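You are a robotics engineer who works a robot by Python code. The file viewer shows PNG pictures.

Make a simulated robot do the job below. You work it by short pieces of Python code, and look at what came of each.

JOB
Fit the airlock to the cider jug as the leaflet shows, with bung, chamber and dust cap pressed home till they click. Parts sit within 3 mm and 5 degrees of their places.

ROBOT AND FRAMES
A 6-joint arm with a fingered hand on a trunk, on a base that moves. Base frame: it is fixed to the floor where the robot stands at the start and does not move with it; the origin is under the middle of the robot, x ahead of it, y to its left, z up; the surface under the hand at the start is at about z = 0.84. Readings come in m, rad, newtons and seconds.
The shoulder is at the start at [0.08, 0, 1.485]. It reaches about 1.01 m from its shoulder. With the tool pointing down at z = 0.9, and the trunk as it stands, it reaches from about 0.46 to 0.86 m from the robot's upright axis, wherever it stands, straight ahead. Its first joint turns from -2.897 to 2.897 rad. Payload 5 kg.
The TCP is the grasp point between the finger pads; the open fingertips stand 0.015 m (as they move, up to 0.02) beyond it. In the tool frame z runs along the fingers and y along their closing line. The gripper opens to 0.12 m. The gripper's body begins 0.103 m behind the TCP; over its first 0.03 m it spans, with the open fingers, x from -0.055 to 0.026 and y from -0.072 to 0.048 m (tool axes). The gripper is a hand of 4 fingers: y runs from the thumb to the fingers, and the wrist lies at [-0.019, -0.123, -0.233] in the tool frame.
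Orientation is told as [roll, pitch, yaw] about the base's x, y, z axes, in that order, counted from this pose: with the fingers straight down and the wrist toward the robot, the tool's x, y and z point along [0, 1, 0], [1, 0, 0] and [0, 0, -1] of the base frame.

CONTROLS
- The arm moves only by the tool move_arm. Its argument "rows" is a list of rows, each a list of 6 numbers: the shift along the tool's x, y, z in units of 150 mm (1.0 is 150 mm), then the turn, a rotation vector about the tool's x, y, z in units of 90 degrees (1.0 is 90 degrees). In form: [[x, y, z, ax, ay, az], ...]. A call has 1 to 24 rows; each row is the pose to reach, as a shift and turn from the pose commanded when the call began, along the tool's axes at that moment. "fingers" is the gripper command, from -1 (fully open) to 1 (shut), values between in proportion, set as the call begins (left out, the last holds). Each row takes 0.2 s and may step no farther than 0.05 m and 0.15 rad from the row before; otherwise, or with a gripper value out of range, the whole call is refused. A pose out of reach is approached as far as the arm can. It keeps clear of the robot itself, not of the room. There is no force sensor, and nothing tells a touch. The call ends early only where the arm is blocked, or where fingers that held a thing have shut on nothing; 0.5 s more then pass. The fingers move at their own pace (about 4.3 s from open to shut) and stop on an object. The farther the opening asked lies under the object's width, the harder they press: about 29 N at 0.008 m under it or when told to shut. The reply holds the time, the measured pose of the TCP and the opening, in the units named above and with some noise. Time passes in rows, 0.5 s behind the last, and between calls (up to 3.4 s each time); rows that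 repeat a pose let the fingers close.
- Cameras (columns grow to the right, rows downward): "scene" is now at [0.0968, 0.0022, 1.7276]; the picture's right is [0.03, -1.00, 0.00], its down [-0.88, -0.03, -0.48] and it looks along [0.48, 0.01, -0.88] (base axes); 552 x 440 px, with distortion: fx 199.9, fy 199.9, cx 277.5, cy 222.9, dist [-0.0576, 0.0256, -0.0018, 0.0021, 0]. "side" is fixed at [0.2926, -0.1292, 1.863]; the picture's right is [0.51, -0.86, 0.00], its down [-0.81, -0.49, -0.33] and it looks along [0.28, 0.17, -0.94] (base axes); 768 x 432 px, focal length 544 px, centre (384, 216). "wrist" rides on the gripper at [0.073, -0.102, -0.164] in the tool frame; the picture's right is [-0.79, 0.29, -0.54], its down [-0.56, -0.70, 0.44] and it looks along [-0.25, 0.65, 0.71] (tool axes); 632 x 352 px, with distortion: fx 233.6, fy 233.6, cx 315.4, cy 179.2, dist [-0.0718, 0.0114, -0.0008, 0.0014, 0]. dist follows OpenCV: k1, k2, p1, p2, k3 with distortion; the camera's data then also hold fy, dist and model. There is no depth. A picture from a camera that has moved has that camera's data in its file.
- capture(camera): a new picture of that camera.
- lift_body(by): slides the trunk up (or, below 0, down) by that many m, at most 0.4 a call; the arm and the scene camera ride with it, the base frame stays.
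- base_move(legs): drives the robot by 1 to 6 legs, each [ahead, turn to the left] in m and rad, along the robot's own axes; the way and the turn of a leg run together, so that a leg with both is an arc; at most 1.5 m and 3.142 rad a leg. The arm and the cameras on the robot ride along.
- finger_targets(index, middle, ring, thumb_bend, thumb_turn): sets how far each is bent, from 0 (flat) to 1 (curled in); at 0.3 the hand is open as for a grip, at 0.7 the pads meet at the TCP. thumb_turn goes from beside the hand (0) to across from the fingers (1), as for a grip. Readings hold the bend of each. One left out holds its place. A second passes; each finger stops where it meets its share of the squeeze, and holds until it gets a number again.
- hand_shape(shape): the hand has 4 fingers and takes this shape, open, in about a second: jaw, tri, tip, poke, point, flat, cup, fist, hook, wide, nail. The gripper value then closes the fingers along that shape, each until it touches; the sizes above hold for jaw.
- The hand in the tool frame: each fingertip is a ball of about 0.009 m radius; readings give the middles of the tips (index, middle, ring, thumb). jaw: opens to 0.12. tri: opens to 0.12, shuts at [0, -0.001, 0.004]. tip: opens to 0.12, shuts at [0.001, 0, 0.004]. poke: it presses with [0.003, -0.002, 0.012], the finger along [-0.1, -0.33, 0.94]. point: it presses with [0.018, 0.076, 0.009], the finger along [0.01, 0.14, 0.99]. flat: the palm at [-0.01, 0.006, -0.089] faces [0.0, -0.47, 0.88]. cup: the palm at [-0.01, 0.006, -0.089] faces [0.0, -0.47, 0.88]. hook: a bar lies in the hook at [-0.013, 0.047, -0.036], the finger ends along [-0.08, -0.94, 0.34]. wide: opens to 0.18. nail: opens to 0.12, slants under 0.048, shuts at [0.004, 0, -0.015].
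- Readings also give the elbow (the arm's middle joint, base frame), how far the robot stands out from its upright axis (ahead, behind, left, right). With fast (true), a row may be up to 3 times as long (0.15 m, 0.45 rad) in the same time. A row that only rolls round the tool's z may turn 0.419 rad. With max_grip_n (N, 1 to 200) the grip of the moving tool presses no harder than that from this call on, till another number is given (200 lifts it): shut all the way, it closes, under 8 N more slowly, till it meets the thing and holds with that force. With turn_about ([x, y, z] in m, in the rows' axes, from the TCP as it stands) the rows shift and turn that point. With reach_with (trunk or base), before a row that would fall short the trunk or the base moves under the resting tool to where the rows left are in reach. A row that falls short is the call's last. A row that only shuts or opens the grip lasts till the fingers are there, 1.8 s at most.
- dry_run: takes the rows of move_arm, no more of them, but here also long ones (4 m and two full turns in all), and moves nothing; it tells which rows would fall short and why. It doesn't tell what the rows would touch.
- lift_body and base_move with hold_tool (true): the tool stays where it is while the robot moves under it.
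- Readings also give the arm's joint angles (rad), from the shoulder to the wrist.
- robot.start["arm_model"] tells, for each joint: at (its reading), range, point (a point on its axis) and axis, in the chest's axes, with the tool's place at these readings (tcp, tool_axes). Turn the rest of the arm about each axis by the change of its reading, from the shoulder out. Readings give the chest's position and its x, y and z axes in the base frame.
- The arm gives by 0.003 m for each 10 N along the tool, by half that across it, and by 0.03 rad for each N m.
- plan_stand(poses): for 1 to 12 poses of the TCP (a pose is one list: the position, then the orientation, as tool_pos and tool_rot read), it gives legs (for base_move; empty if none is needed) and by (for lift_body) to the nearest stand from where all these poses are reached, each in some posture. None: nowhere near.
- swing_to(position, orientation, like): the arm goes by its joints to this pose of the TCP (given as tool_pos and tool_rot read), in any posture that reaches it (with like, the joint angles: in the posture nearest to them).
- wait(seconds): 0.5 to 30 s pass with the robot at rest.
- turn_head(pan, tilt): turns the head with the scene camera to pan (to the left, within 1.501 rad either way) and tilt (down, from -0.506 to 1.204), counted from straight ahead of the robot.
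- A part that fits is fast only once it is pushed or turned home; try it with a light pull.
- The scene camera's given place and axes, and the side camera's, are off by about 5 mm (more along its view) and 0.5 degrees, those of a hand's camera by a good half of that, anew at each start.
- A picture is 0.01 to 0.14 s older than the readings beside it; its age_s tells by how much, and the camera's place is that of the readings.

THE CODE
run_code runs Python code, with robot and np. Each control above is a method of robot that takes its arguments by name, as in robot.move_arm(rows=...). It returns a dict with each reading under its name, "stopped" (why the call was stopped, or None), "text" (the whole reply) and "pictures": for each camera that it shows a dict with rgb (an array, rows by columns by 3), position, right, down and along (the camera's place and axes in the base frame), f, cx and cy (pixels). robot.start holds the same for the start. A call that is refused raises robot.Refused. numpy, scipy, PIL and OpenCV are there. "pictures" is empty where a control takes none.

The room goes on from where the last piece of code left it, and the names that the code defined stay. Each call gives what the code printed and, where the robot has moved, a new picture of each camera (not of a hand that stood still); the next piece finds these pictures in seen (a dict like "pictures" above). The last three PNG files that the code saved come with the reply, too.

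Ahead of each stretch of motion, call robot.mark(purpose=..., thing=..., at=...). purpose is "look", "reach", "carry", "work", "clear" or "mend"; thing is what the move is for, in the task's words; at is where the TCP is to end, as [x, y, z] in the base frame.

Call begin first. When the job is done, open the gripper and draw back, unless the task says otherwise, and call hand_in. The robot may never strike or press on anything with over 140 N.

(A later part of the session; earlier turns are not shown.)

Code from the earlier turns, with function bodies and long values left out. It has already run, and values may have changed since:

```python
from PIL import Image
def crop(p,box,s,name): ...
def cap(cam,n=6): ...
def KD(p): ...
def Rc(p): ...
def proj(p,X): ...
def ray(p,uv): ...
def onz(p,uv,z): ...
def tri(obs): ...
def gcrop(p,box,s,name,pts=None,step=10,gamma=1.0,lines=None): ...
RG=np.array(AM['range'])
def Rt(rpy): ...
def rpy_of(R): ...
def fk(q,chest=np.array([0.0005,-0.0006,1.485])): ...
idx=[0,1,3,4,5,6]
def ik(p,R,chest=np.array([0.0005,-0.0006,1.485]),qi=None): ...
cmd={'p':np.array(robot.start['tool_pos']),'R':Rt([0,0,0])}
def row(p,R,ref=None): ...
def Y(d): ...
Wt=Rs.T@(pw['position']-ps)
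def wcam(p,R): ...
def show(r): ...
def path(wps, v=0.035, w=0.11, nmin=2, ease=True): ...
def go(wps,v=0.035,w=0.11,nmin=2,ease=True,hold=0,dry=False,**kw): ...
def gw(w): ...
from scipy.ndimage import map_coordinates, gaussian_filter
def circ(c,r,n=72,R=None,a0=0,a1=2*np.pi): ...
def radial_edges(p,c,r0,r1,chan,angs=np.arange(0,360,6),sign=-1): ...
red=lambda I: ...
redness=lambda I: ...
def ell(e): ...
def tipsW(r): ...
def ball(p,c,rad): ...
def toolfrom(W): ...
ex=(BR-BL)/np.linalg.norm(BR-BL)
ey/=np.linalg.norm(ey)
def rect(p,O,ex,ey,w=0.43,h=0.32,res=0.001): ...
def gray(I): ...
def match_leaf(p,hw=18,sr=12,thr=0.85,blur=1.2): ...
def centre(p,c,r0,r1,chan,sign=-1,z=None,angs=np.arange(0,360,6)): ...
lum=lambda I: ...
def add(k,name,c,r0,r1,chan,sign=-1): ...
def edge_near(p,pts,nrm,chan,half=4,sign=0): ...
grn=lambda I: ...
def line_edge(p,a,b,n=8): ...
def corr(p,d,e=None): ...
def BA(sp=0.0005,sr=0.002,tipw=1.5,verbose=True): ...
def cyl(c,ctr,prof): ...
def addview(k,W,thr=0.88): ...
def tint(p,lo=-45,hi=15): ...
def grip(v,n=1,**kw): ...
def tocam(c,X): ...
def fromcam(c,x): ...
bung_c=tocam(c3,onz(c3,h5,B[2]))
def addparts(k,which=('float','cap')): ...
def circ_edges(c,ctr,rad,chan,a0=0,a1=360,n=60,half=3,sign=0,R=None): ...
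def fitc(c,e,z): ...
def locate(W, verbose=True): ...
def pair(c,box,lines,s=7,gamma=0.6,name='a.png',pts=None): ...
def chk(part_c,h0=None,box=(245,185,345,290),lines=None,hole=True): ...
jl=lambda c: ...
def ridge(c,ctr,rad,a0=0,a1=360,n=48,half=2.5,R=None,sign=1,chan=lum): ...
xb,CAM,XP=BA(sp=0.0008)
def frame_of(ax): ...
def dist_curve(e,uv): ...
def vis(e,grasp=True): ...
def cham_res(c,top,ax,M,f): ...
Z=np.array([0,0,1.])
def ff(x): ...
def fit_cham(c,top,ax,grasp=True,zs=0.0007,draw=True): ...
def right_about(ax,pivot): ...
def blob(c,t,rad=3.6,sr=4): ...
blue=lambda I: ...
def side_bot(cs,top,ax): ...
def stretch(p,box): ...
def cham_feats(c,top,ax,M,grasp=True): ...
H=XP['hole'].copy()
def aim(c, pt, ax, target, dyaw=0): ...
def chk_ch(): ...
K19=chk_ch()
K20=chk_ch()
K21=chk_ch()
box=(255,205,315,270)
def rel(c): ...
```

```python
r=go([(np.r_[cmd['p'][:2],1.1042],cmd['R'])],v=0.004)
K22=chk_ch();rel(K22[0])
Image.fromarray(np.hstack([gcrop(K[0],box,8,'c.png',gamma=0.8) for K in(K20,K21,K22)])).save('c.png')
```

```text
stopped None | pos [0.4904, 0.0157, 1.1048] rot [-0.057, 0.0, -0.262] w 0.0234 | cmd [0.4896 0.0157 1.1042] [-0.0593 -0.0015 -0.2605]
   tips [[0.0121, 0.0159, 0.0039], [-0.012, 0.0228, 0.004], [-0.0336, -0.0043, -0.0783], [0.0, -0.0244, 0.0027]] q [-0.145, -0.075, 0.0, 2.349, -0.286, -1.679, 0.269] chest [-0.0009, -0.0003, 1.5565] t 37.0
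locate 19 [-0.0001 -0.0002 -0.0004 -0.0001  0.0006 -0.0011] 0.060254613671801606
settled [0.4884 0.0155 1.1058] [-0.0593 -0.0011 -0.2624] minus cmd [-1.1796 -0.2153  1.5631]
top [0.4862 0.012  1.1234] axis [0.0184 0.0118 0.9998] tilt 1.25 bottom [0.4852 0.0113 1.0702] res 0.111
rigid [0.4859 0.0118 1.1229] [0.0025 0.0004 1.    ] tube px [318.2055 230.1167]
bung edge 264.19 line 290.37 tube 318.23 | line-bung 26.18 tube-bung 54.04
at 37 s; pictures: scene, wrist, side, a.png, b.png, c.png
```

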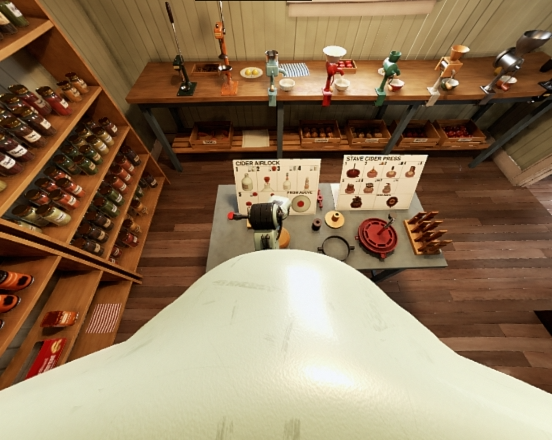

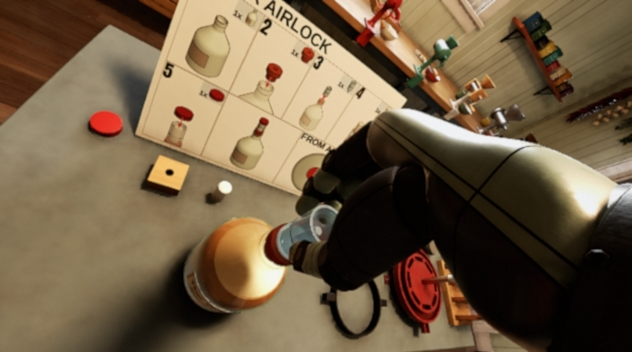

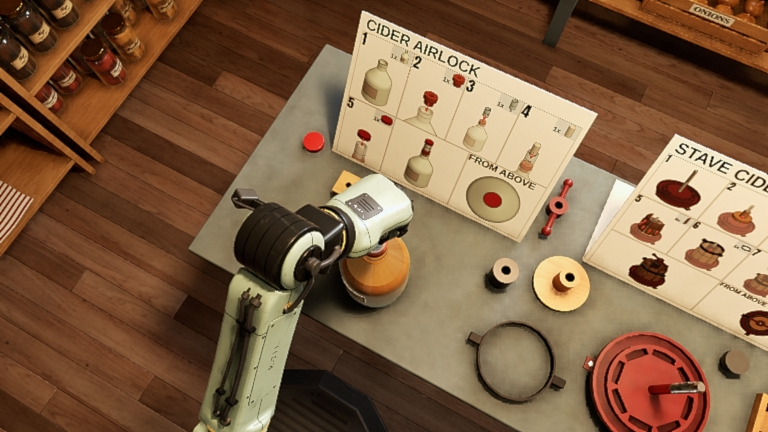

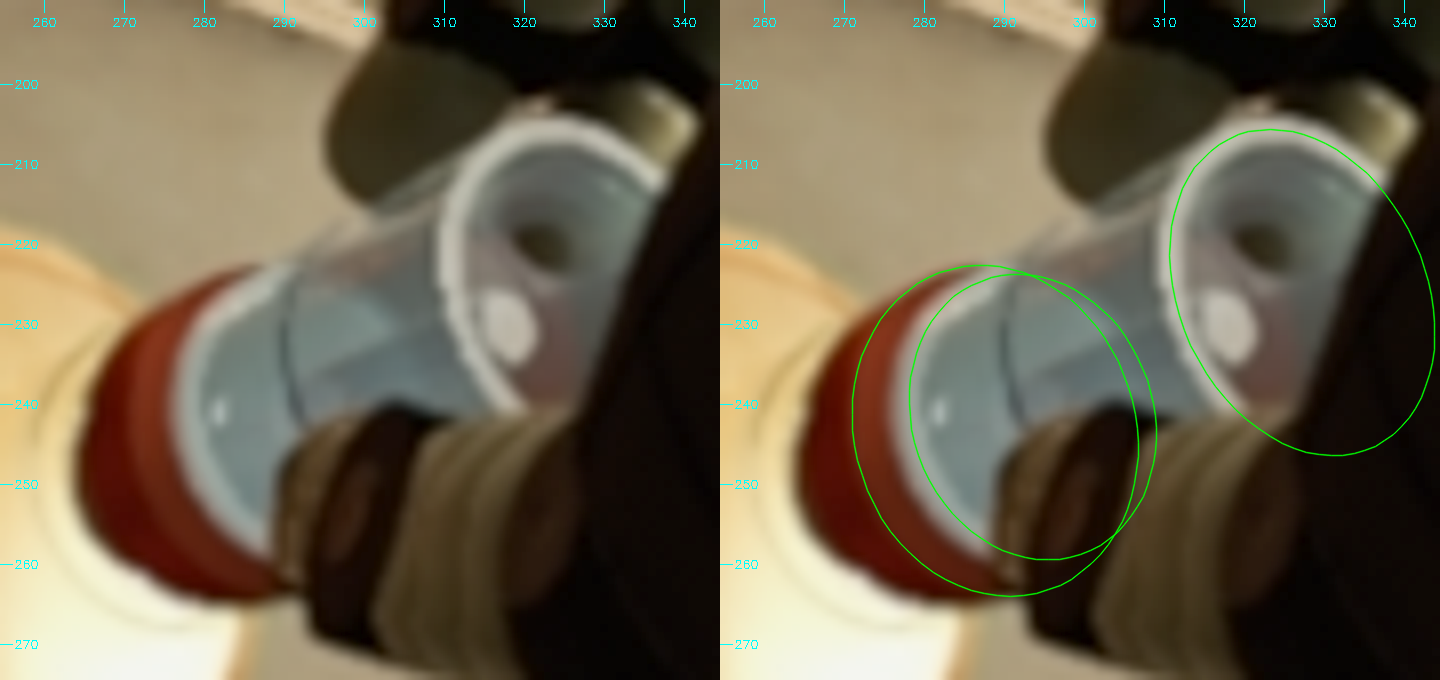

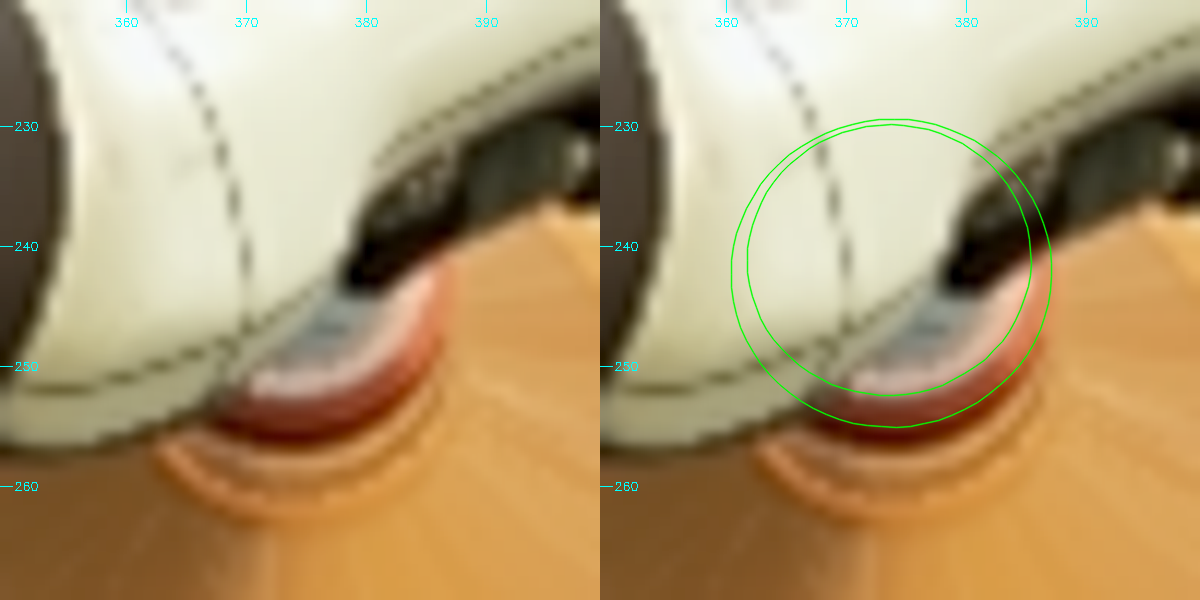

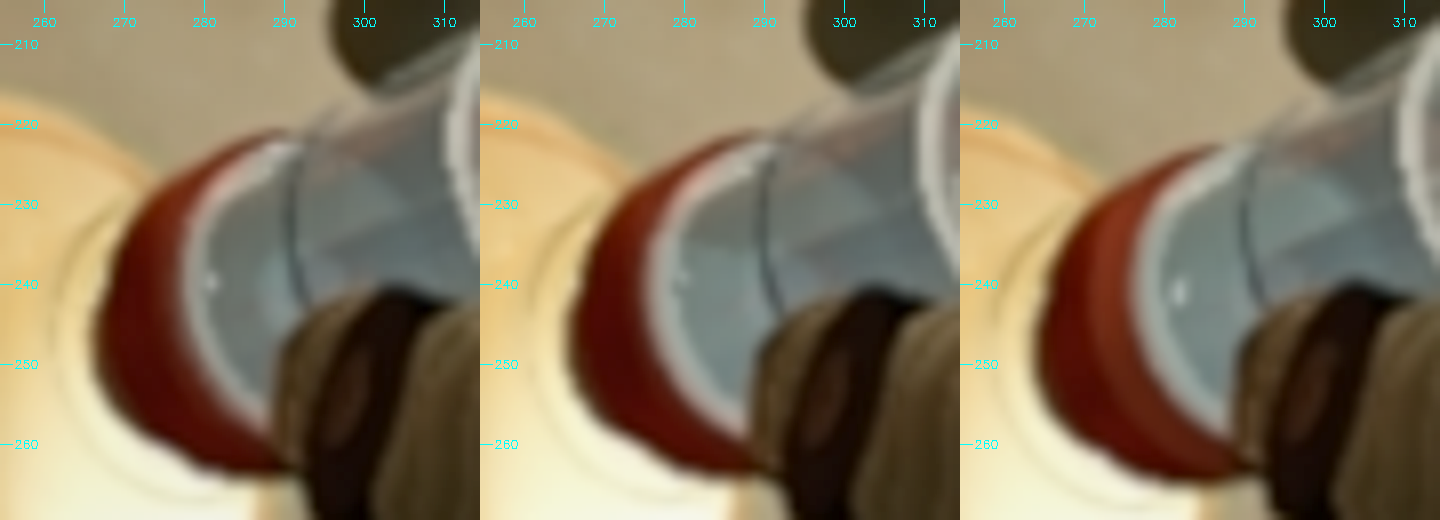

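```python
robot.mark(purpose='mend',thing='chamber',at=[0.4896,0.0157,1.126])
c,_,top,ax=K22;ch_c=tocam(c,top-[0,0,0.0004]);chax_c=Rc(c)@ax
r=go([(np.r_[cmd['p'][:2],1.126],cmd['R'])],v=0.007)
K23=chk_ch();print('tip',K23[2]-K23[3]*0.076,H)
```

```text
stopped None | pos [0.4899, 0.0172, 1.1254] rot [-0.057, 0.0, -0.262] w 0.0234 | cmd [0.4896 0.0157 1.126 ] [-0.0593 -0.0015 -0.2605]
   tips [[0.0121, 0.0159, 0.0039], [-0.012, 0.0228, 0.004], [-0.0336, -0.0043, -0.0783], [0.0, -0.0244, 0.0027]] q [-0.147, -0.038, 0.0, 2.386, -0.29, -1.751, 0.248] chest [-0.0008, -0.0004, 1.5564] t 38.1
locate 20 [-0.0001 -0.0002  0.     -0.0015 -0.0004 -0.0003] 0.09944855103564831
settled [0.4889 0.0157 1.1262] [-0.0588  0.001  -0.2624] minus cmd [-0.6723 -0.0552  0.2135]
top [0.4869 0.0121 1.1445] axis [0.0221 0.0194 0.9996] tilt 1.68 bottom [0.4857 0.011  1.0914] res 0.188
rigid [0.4869 0.0119 1.144 ] [0.0193 0.0122 0.9997] tube px [318.1825 230.1298]
tip [0.4852 0.0106 1.0686] [0.4855 0.0113 1.0616]
at 38 s; pictures: scene, wrist, side, a.png, b.png
```

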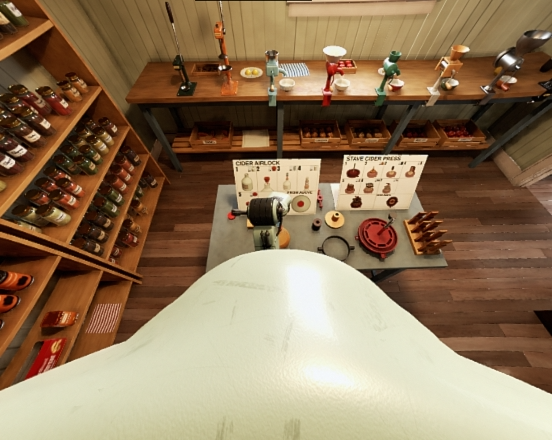

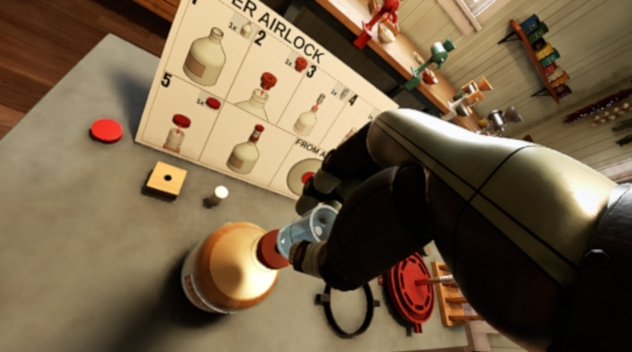

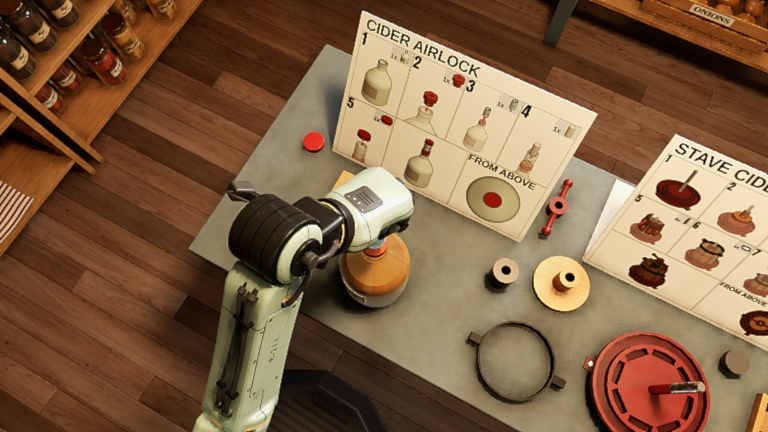

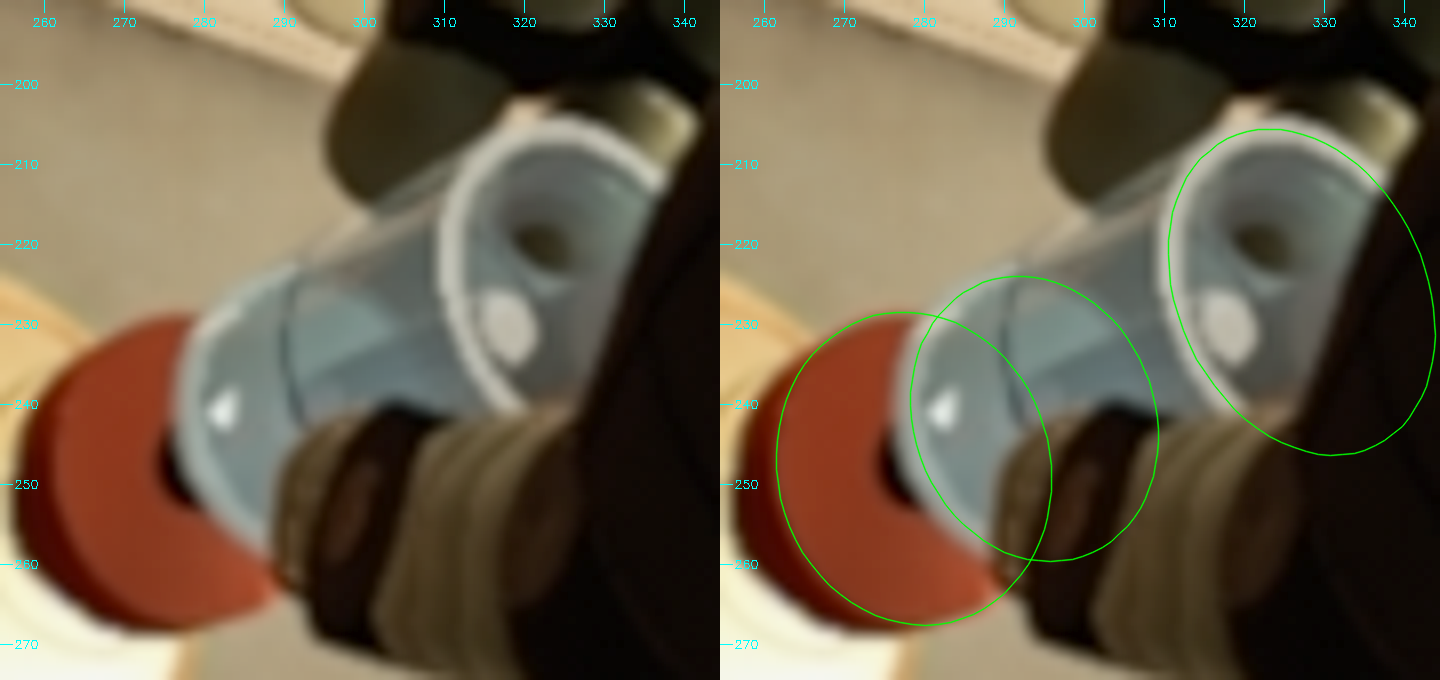

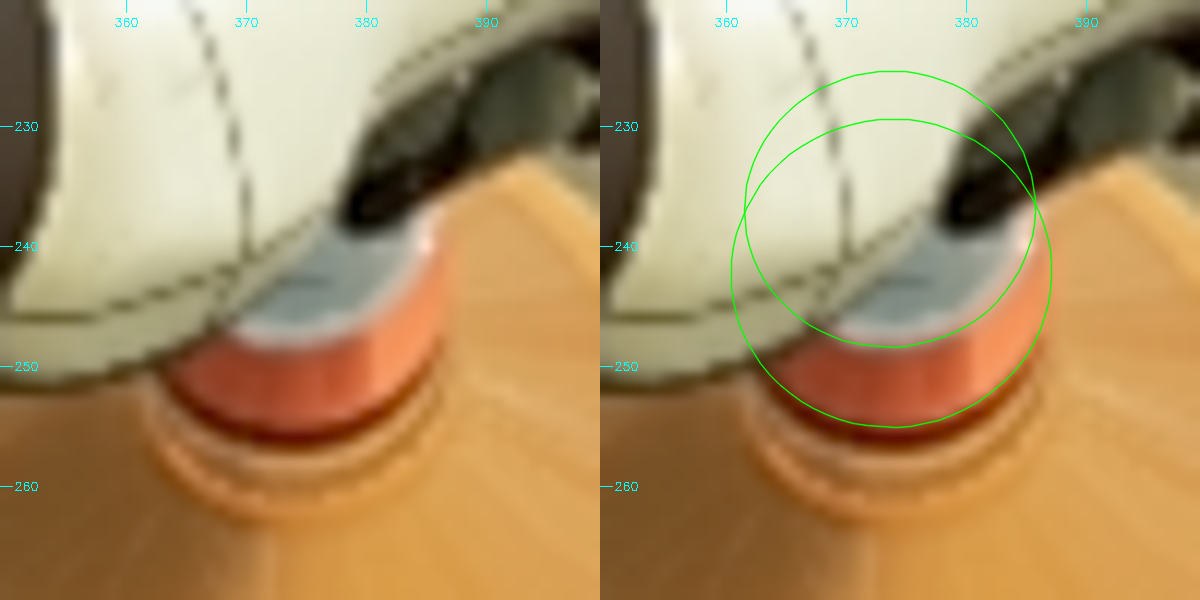

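```python
c,_,top,ax=K23;ax=(ax+K22[3])/2;ch_c=tocam(c,top-[0,0,0.0005]);chax_c=Rc(c)@ax
tip=top-ax*0.076
robot.mark(purpose='mend',thing='chamber',at=[0.489,0.0157,1.091])
p,R=aim(c,tip,ax*[0.8,0.8,1],np.r_[H[:2],tip[2]-0.004])
r=go([(p,R),(p+[0,0,-0.013],R)],v=0.004)
K24=chk_ch()
```

```text
stopped None | pos [0.4873, 0.0165, 1.1091] rot [-0.048, -0.011, -0.261] w 0.0234 | cmd [0.4888 0.0155 1.1091] [-0.0431 -0.014  -0.2607]
   tips [[0.0121, 0.0159, 0.0039], [-0.012, 0.0228, 0.004], [-0.0336, -0.0043, -0.0783], [0.0, -0.0244, 0.0027]] q [-0.14, -0.082, 0.0, 2.367, -0.276, -1.674, 0.269] chest [-0.0007, -0.0003, 1.5564] t 39.5
locate 19 [ 0.0008 -0.0003 -0.0003 -0.0031 -0.0016 -0.0007] 0.06577198823041065
settled [0.4862 0.0155 1.1094] [-0.0444 -0.0097 -0.2618] minus cmd [-2.5805  0.0203  0.2755]
top [0.485  0.0113 1.1276] axis [0.0045 0.0087 1.    ] tilt 0.56 bottom [0.4848 0.0109 1.0744] res 0.187
rigid [0.485  0.0114 1.1271] [0.0052 0.006  1.    ] tube px [318.222  230.1137]
at 40 s; pictures: scene, wrist, side, a.png, b.png
```

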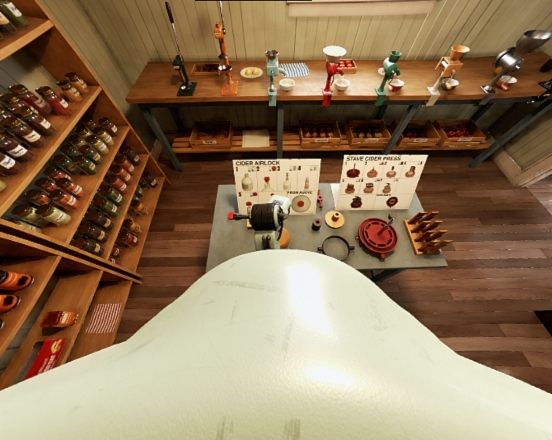

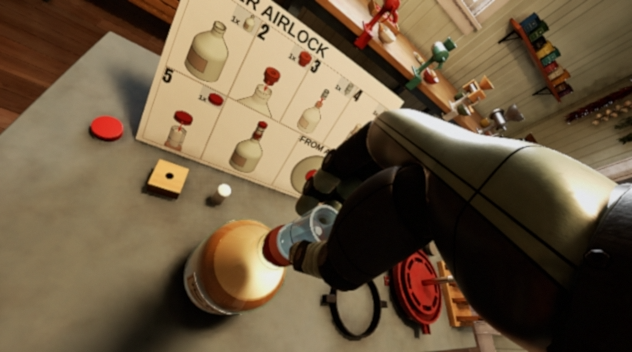

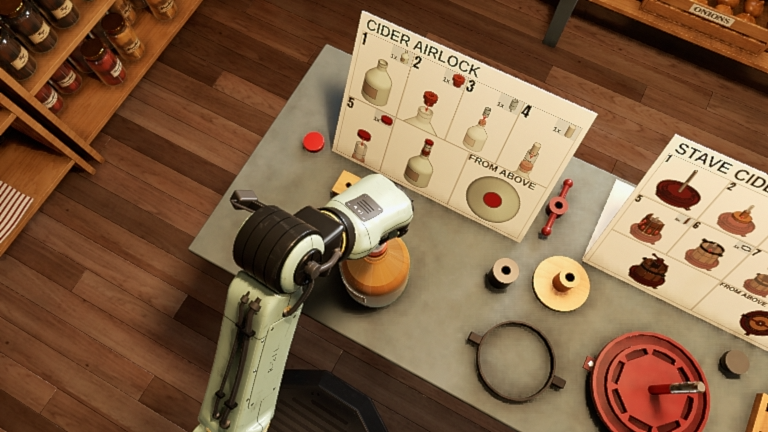

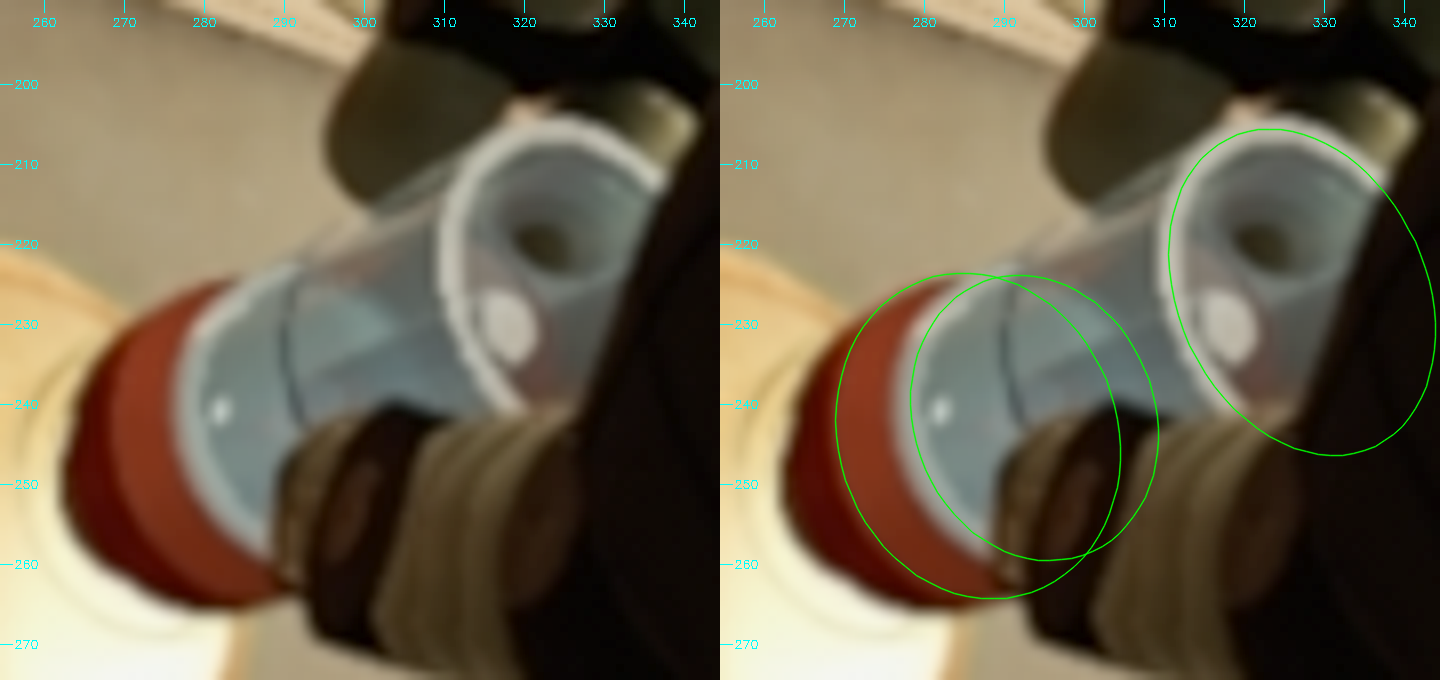

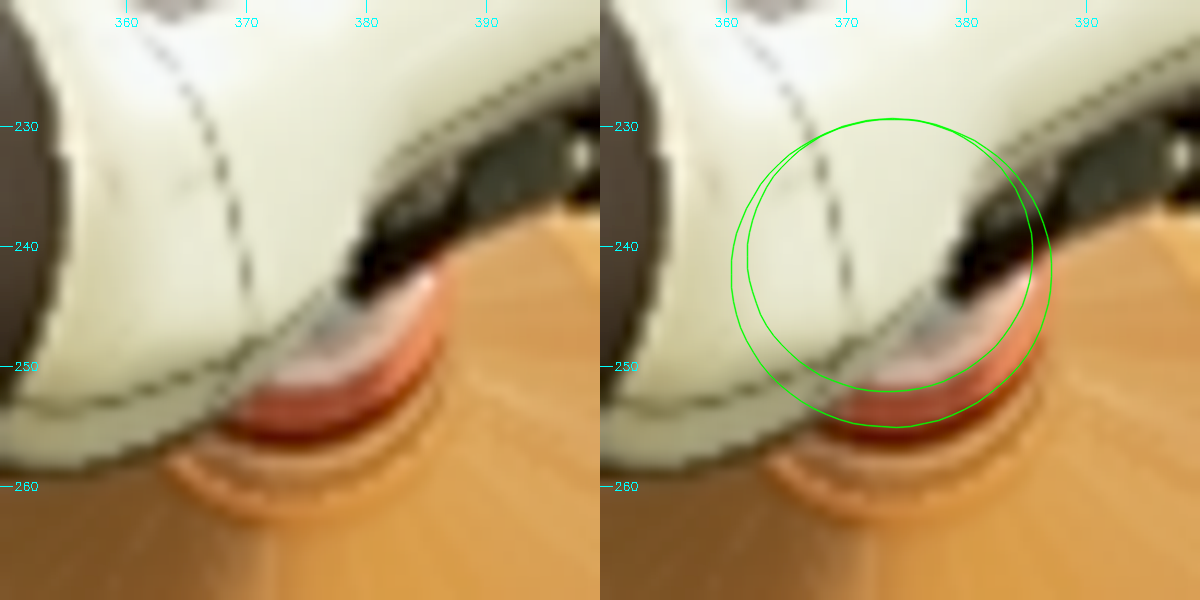

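```python
robot.mark(purpose='work',thing='chamber',at=[0.4893,0.0157,1.0905])
p=cmd['p']+[0.0005,0.0002,0]
r=go([(np.r_[p[:2],1.104],cmd['R']),(np.r_[p[:2],1.0905],cmd['R'])],v=0.0035)
K25=chk_ch();rel(K25[0])
robot.mark(purpose='work',thing='chamber',at=[0.4893,0.0157,1.1011])
r=go([(np.r_[cmd['p'][:2],1.1011],cmd['R'])],v=0.003)
K26=chk_ch();rel(K26[0])
Image.fromarray(np.hstack([gcrop(K[0],box,8,'c.png',gamma=0.8) for K in(K25,K26,K21)])).save('c.png')
```

```text
stopped None | pos [0.4884, 0.0166, 1.098] rot [-0.043, -0.019, -0.263] w 0.0236 | cmd [0.4893 0.0157 1.0905] [-0.0431 -0.014  -0.2607]
   tips [[0.0121, 0.0159, 0.0039], [-0.012, 0.0228, 0.004], [-0.0336, -0.0043, -0.0783], [-0.0003, -0.0245, 0.003]] q [-0.141, -0.101, 0.0, 2.342, -0.278, -1.627, 0.286] chest [-0.0028, -0.0002, 1.5572] t 41.2
locate 19 [ 0.0006 -0.0004 -0.0005 -0.0026 -0.0009 -0.0002] 0.11651162579080297
settled [0.4867 0.0164 1.0989] [-0.0428 -0.0167 -0.2648] minus cmd [-2.5481  0.738   8.3947]
top [0.4858 0.0115 1.1169] axis [0.0034 0.007  1.    ] tilt 0.45 bottom [0.4856 0.0111 1.0637] res 0.119
rigid [0.4852 0.0123 1.1163] [-0.0014  0.0058  1.    ] tube px [318.2744 229.7673]
bung edge 266.93 line 291.10 tube 318.89 | line-bung 24.17 tube-bung 51.96
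stopped None | pos [0.4889, 0.0166, 1.0994] rot [-0.046, -0.009, -0.262] w 0.0235 | cmd [0.4893 0.0157 1.1011] [-0.0431 -0.014  -0.2607]
   tips [[0.0121, 0.0159, 0.0039], [-0.012, 0.0228, 0.004], [-0.0336, -0.0043, -0.0783], [-0.0003, -0.0245, 0.003]] q [-0.14, -0.096, 0.0, 2.347, -0.276, -1.646, 0.279] chest [0.0006, 0.0004, 1.5568] t 42.3
locate 19 [-0.0005 -0.0001 -0.     -0.0008  0.0002 -0.0006] 0.09276595104891866
settled [0.4884 0.0153 1.0999] [-0.0459 -0.0091 -0.263 ] minus cmd [-0.8475 -0.3892 -1.2312]
top [0.4857 0.0112 1.1177] axis [-0.001  0.003  1.   ] tilt 0.18 bottom [0.4857 0.011  1.0646] res 0.1
rigid [0.4857 0.0117 1.1175] [0.0078 0.0051 0.9999] tube px [318.3739 230.1886]
bung edge 266.68 line 290.67 tube 318.42 | line-bung 24.00 tube-bung 51.74
at 42 s; pictures: scene, wrist, side, a.png, b.png, c.png
```

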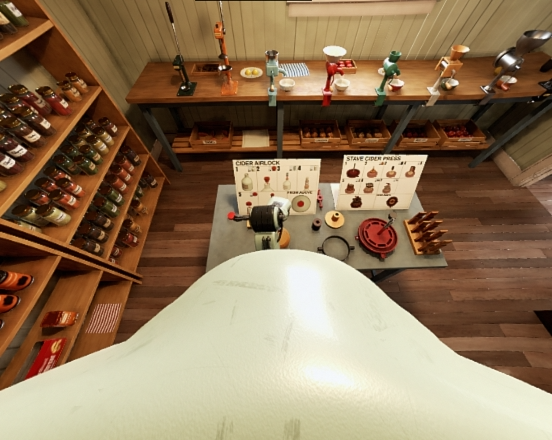

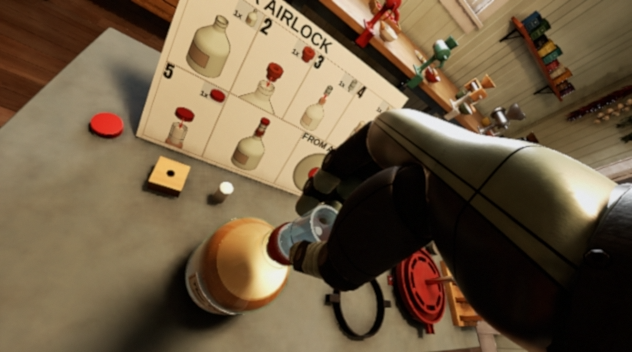

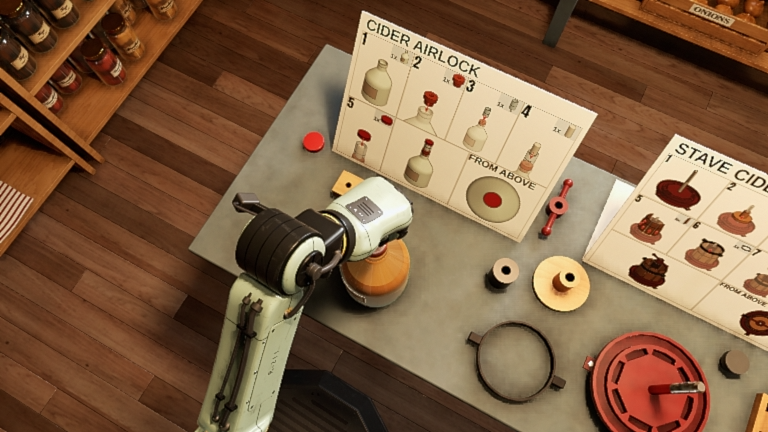

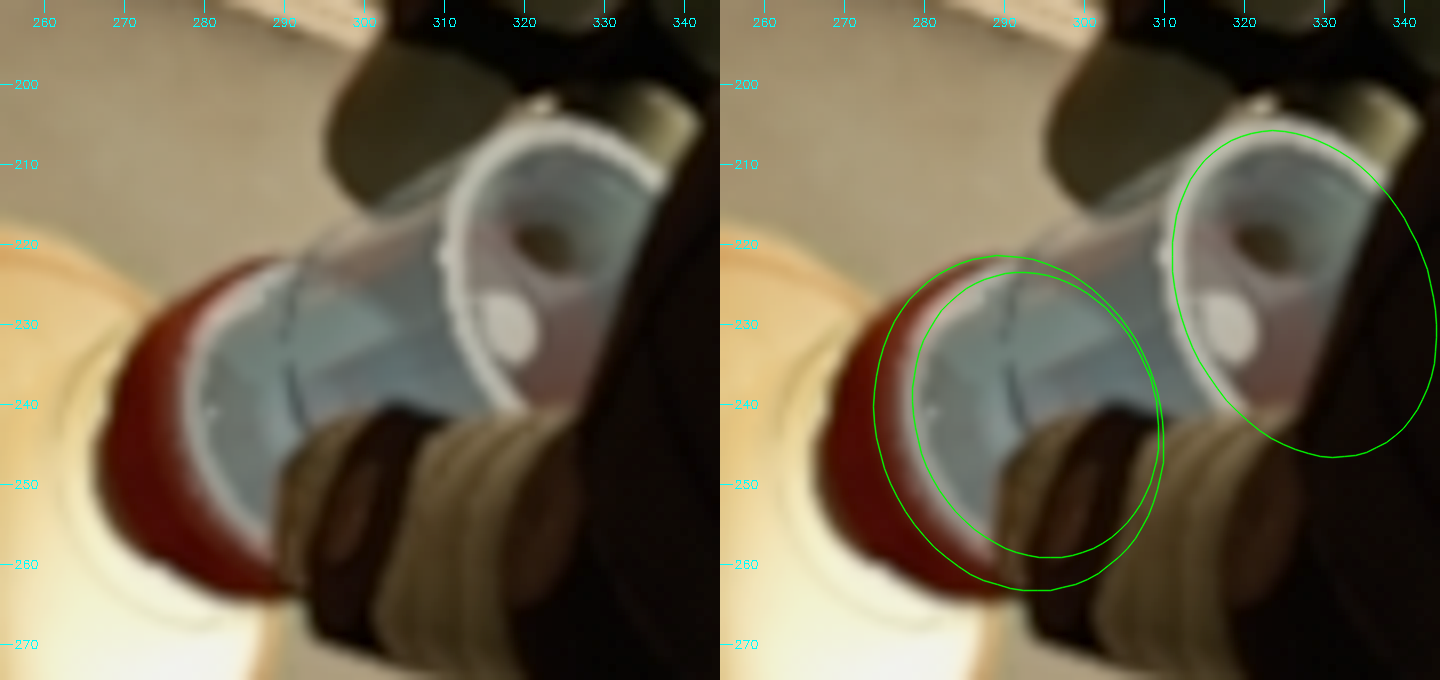

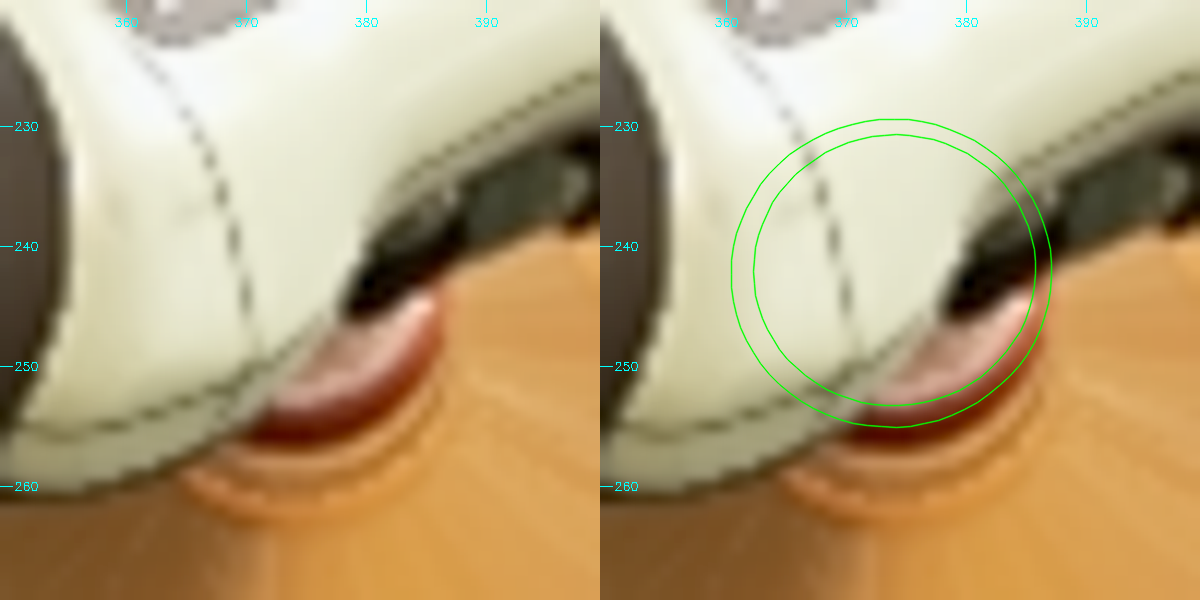

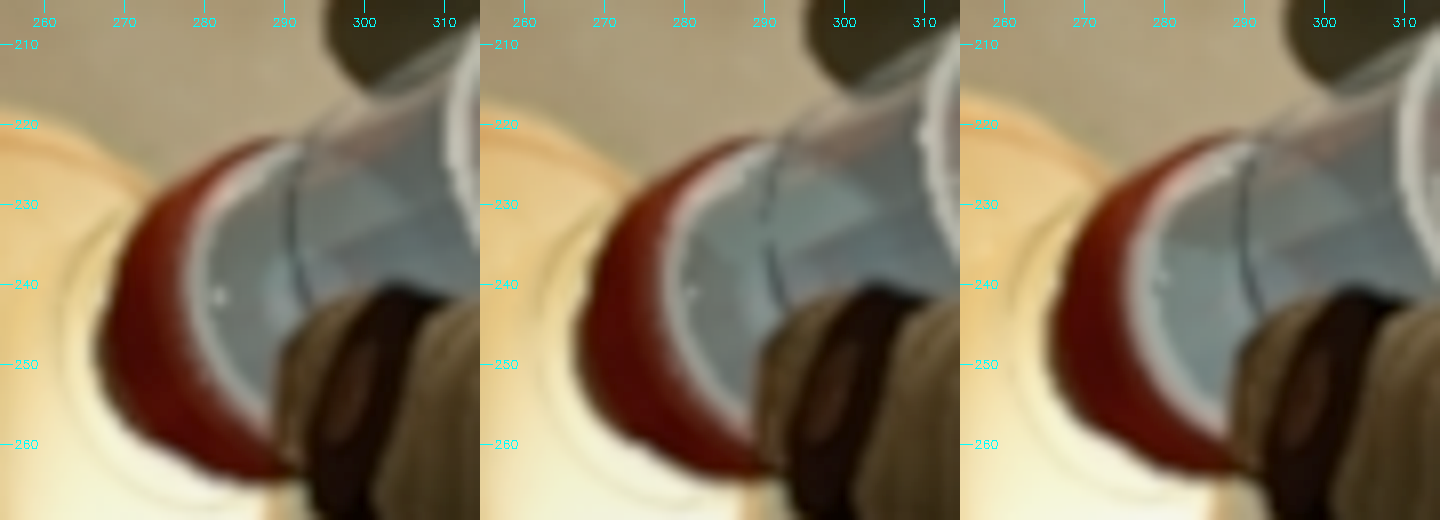

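```python
robot.mark(purpose='clear',thing='chamber',at=[0.492,0.018,1.148])
r=grip(gw(0.055))
W27=cap('wrist',10);c27=c=locate(W27);print('hand now',fromcam(c,ch_c))
top27,ax27=fit_cham(c,np.array([0.4856,0.0113,1.117]),Z,zs=0.002)
CH=np.array([0.0003,-0.0003,1.5563])
def jugdist(X):
    rad=np.linalg.norm(X[:,:2]-H[:2],axis=1)
    zs=np.linspace(0.84,1.122,60);rs=np.interp(zs,[0.84,0.945,0.965,1.015,1.122],[0.062,0.062,0.052,0.022,0.022])
    return np.min(np.hypot(np.clip(rad[:,None]-rs,0,None),X[:,2:3]-zs),axis=1)
def clear(wps,**kw):
    q=None
    g=np.array([[x,y,z] for x in(-0.06,0.029) for y in np.linspace(-0.08,0.06,8) for z in np.linspace(-0.155,-0.045,5)])
    f=np.array([[x,y,z] for x in(-0.022,0,0.021) for y in(-0.05,-0.035,0.035,0.05) for z in (-0.03,0.015)])
    for p,R in path(wps,**kw):
        q,e=ik(p,R,CH,q);_,_,pts=fk(q,CH);m=np.minimum(q-RG[:,0],RG[:,1]-q)[idx].min()
        fa=np.linspace(pts[3],pts[5],20);G=p+g@R.T;Fg=p+f@R.T
        n=np.cross(ex,ey);n*=-np.sign(n[0]);A=np.r_[G,Fg,[p+R@Wt]];ins=((A-XP['lBL'])@ex>-0.01)&((A-XP['lBL'])@ey<0.32)
        lf=((A[ins]-XP['lBL'])@n).min() if ins.any() else 9
        print(p,'yaw %.0f'%np.degrees(rpy_of(R)[2]),'margin %.2f forearm %.3f hand %.3f fingers %.3f leaflet %.3f'%(m,jugdist(fa).min()-0.06,jugdist(G).min(),jugdist(Fg).min(),lf))
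Fl=XP['float']
gc=lambda yaw:fromcam(corr(wcam([0,0,0],Y(yaw)),xb[:6]),bung_c)
tgt=Fl-gc(-65)-0.001*Y(-65)[:,1];print(tgt)
wps=[((0.491,0.017,1.145),Y(-15)),((0.56,0.085,1.148),Y(-25)),((0.607,0.09,1.04),Y(-52)),((tgt[0]+0.001,tgt[1]+0.002,0.96),Y(-65)),((tgt[0]+0.0005,tgt[1],0.92),Y(-65))]
clear(wps);go(wps,dry=True)
```

```text
stopped None | pos [0.4893, 0.0167, 1.1015] rot [-0.046, -0.012, -0.262] w 0.0557 | cmd [0.4893 0.0157 1.1011] [-0.0431 -0.014  -0.2607]
   tips [[0.0114, 0.0361, 0.0049], [-0.0106, 0.0355, 0.0039], [-0.0334, -0.0078, -0.0662], [-0.001, -0.0374, 0.0028]] q [-0.14, -0.094, 0.0, 2.351, -0.276, -1.646, 0.279] chest [0.0004, 0.0004, 1.557] t 44.0
locate 19 [ 0.0003 -0.0001 -0.0003  0.0005 -0.0001 -0.0006] 0.08332898972767762
hand now [0.4854 0.0119 1.119 ]
top [0.4849 0.0115 1.1175] axis [-0.0071  0.0046  1.    ] tilt 0.48 bottom [0.4853 0.0112 1.0644] res 0.101
[0.6091 0.0605 0.8848]
[0.4896 0.0159 1.1231] yaw -15 margin 0.17 forearm 0.185 hand 0.047 fingers 0.011 leaflet 0.245
[0.4906 0.0167 1.1433] yaw -15 margin 0.14 forearm 0.194 hand 0.068 fingers 0.012 leaflet 0.255
[0.4975 0.0244 1.1461] yaw -17 margin 0.16 forearm 0.191 hand 0.073 fingers 0.011 leaflet 0.250
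[0.5203 0.0502 1.1473] yaw -20 margin 0.18 forearm 0.178 hand 0.070 fingers 0.013 leaflet 0.230
[0.5488 0.0783 1.1479] yaw -23 margin 0.17 forearm 0.165 hand 0.071 fingers 0.044 leaflet 0.205
[0.5668 0.086  1.146 ] yaw -28 margin 0.16 forearm 0.157 hand 0.072 fingers 0.061 leaflet 0.188
[0.5813 0.0878 1.1295] yaw -34 margin 0.18 forearm 0.147 hand 0.063 fingers 0.073 leaflet 0.168
[0.5938 0.0891 1.1013] yaw -40 margin 0.21 forearm 0.133 hand 0.053 fingers 0.085 leaflet 0.144
[0.6028 0.0898 1.0686] yaw -46 margin 0.25 forearm 0.118 hand 0.057 fingers 0.095 leaflet 0.122
[0.6071 0.09   1.0387] yaw -52 margin 0.27 forearm 0.106 hand 0.063 fingers 0.092 leaflet 0.105
[0.6088 0.0814 1.0106] yaw -57 margin 0.30 forearm 0.092 hand 0.060 fingers 0.077 leaflet 0.091
[0.6098 0.0685 0.9827] yaw -61 margin 0.33 forearm 0.074 hand 0.054 fingers 0.060 leaflet 0.079
[0.6101 0.0623 0.9578] yaw -65 margin 0.36 forearm 0.062 hand 0.039 fingers 0.054 leaflet 0.068
[0.61   0.0609 0.9367] yaw -65 margin 0.41 forearm 0.055 hand 0.028 fingers 0.053 leaflet 0.057
[0.6096 0.0605 0.92  ] yaw -65 margin 0.45 forearm 0.050 hand 0.019 fingers 0.053 leaflet 0.049
15 every row is in reach
fingertips at the last pose, as now bent (base frame): [[0.635, 0.033, 0.915], [0.615, 0.024, 0.916], [0.576, 0.054, 0.986], [0.592, 0.095, 0.917]]
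at 44 s; pictures: scene, wrist, side, a.png
```

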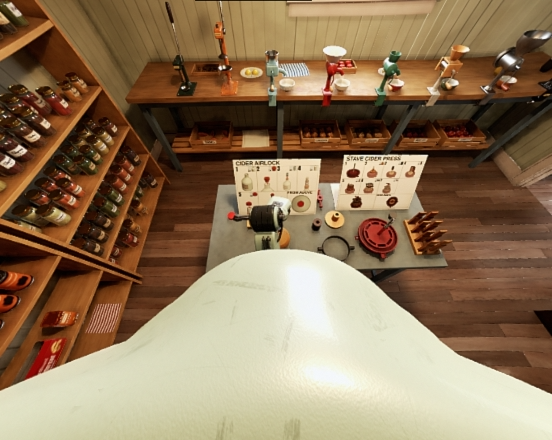

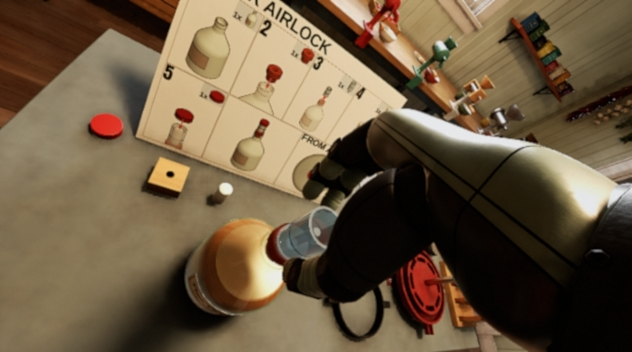

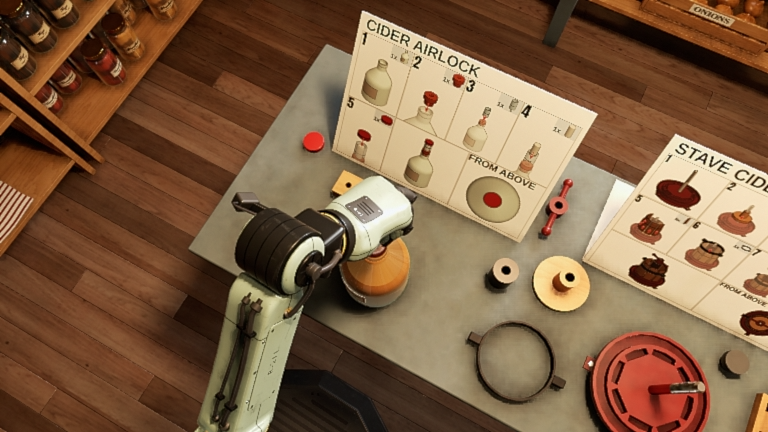

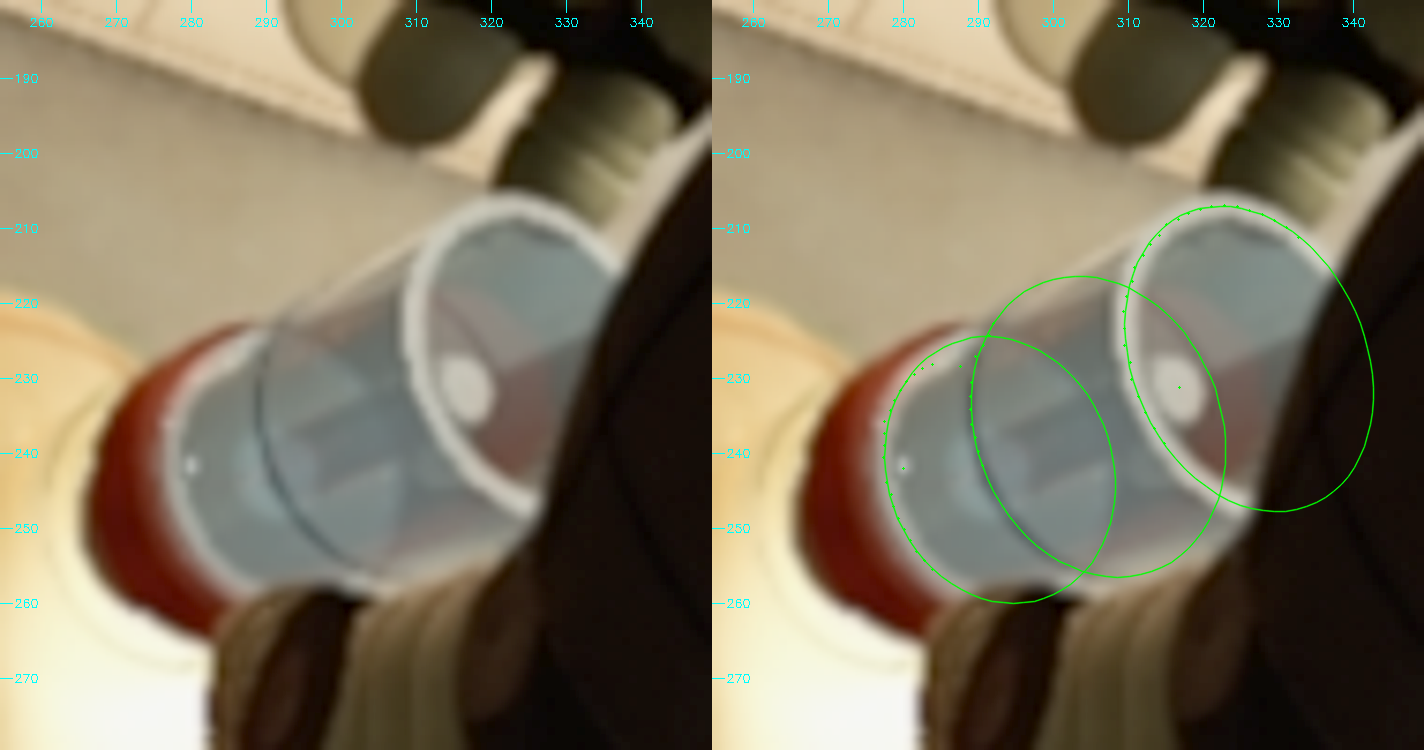

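```python
robot.mark(purpose='reach',thing='float',at=[0.609,0.0605,0.888])
wps=[((0.4895,0.0165,1.147),Y(-15)),((0.56,0.085,1.15),Y(-25)),((0.607,0.09,1.04),Y(-52)),((tgt[0]+0.001,tgt[1]+0.002,0.96),Y(-65)),((tgt[0]+0.0005,tgt[1],0.92),Y(-65))]
r=go(wps);R28=r
W28=cap('wrist',8);S28=cap('side',10);C28=cap('scene');print(len(match_leaf(W28,thr=0.88)))
c28=c=locate(W28);print('grip centre',fromcam(c,bung_c),fromcam(corr(W28,xb[:6]),bung_c))
f28,e=centre(c,proj(c,Fl)[0],6,16,lum);print(f28,onz(c,f28,Fl[2]),fitc(c,e,Fl[2]),Fl)
pair(c,(240,170,350,300),cyl(c,Fl,[(0.011,Fl[2]),(0.011,0.8417)]),s=6.5,gamma=0.7,pts=e)
gcrop(S28,(290,130,450,320),6,'b.png')
```

```text
stopped None | pos [0.6099, 0.0607, 0.9191] rot [-0.003, 0.002, -1.131] w 0.0551 | cmd [0.6096 0.0605 0.92  ] [ 0.      0.     -1.1345]
   tips [[0.0108, 0.0365, 0.0049], [-0.0106, 0.0355, 0.0039], [-0.0334, -0.0078, -0.0662], [-0.001, -0.0374, 0.0028]] q [-0.342, 0.272, 0.0, 1.346, -0.642, -1.55, 1.463] chest [0.0008, 0.0005, 1.557] t 47.5
13
locate 13 [-0.     -0.0015 -0.0001 -0.0003  0.0005 -0.0015] 0.3527626493539692
grip centre [0.6063 0.0616 0.9226] [0.6066 0.0631 0.9226]
[291.8587 236.6376] [0.6095 0.064  0.8887] (array([0.6092, 0.0627, 0.0133]), np.float64(0.0007960600250327176)) [0.6086 0.0602 0.8887]
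at 47 s; pictures: scene, wrist, side, a.png, b.png
```

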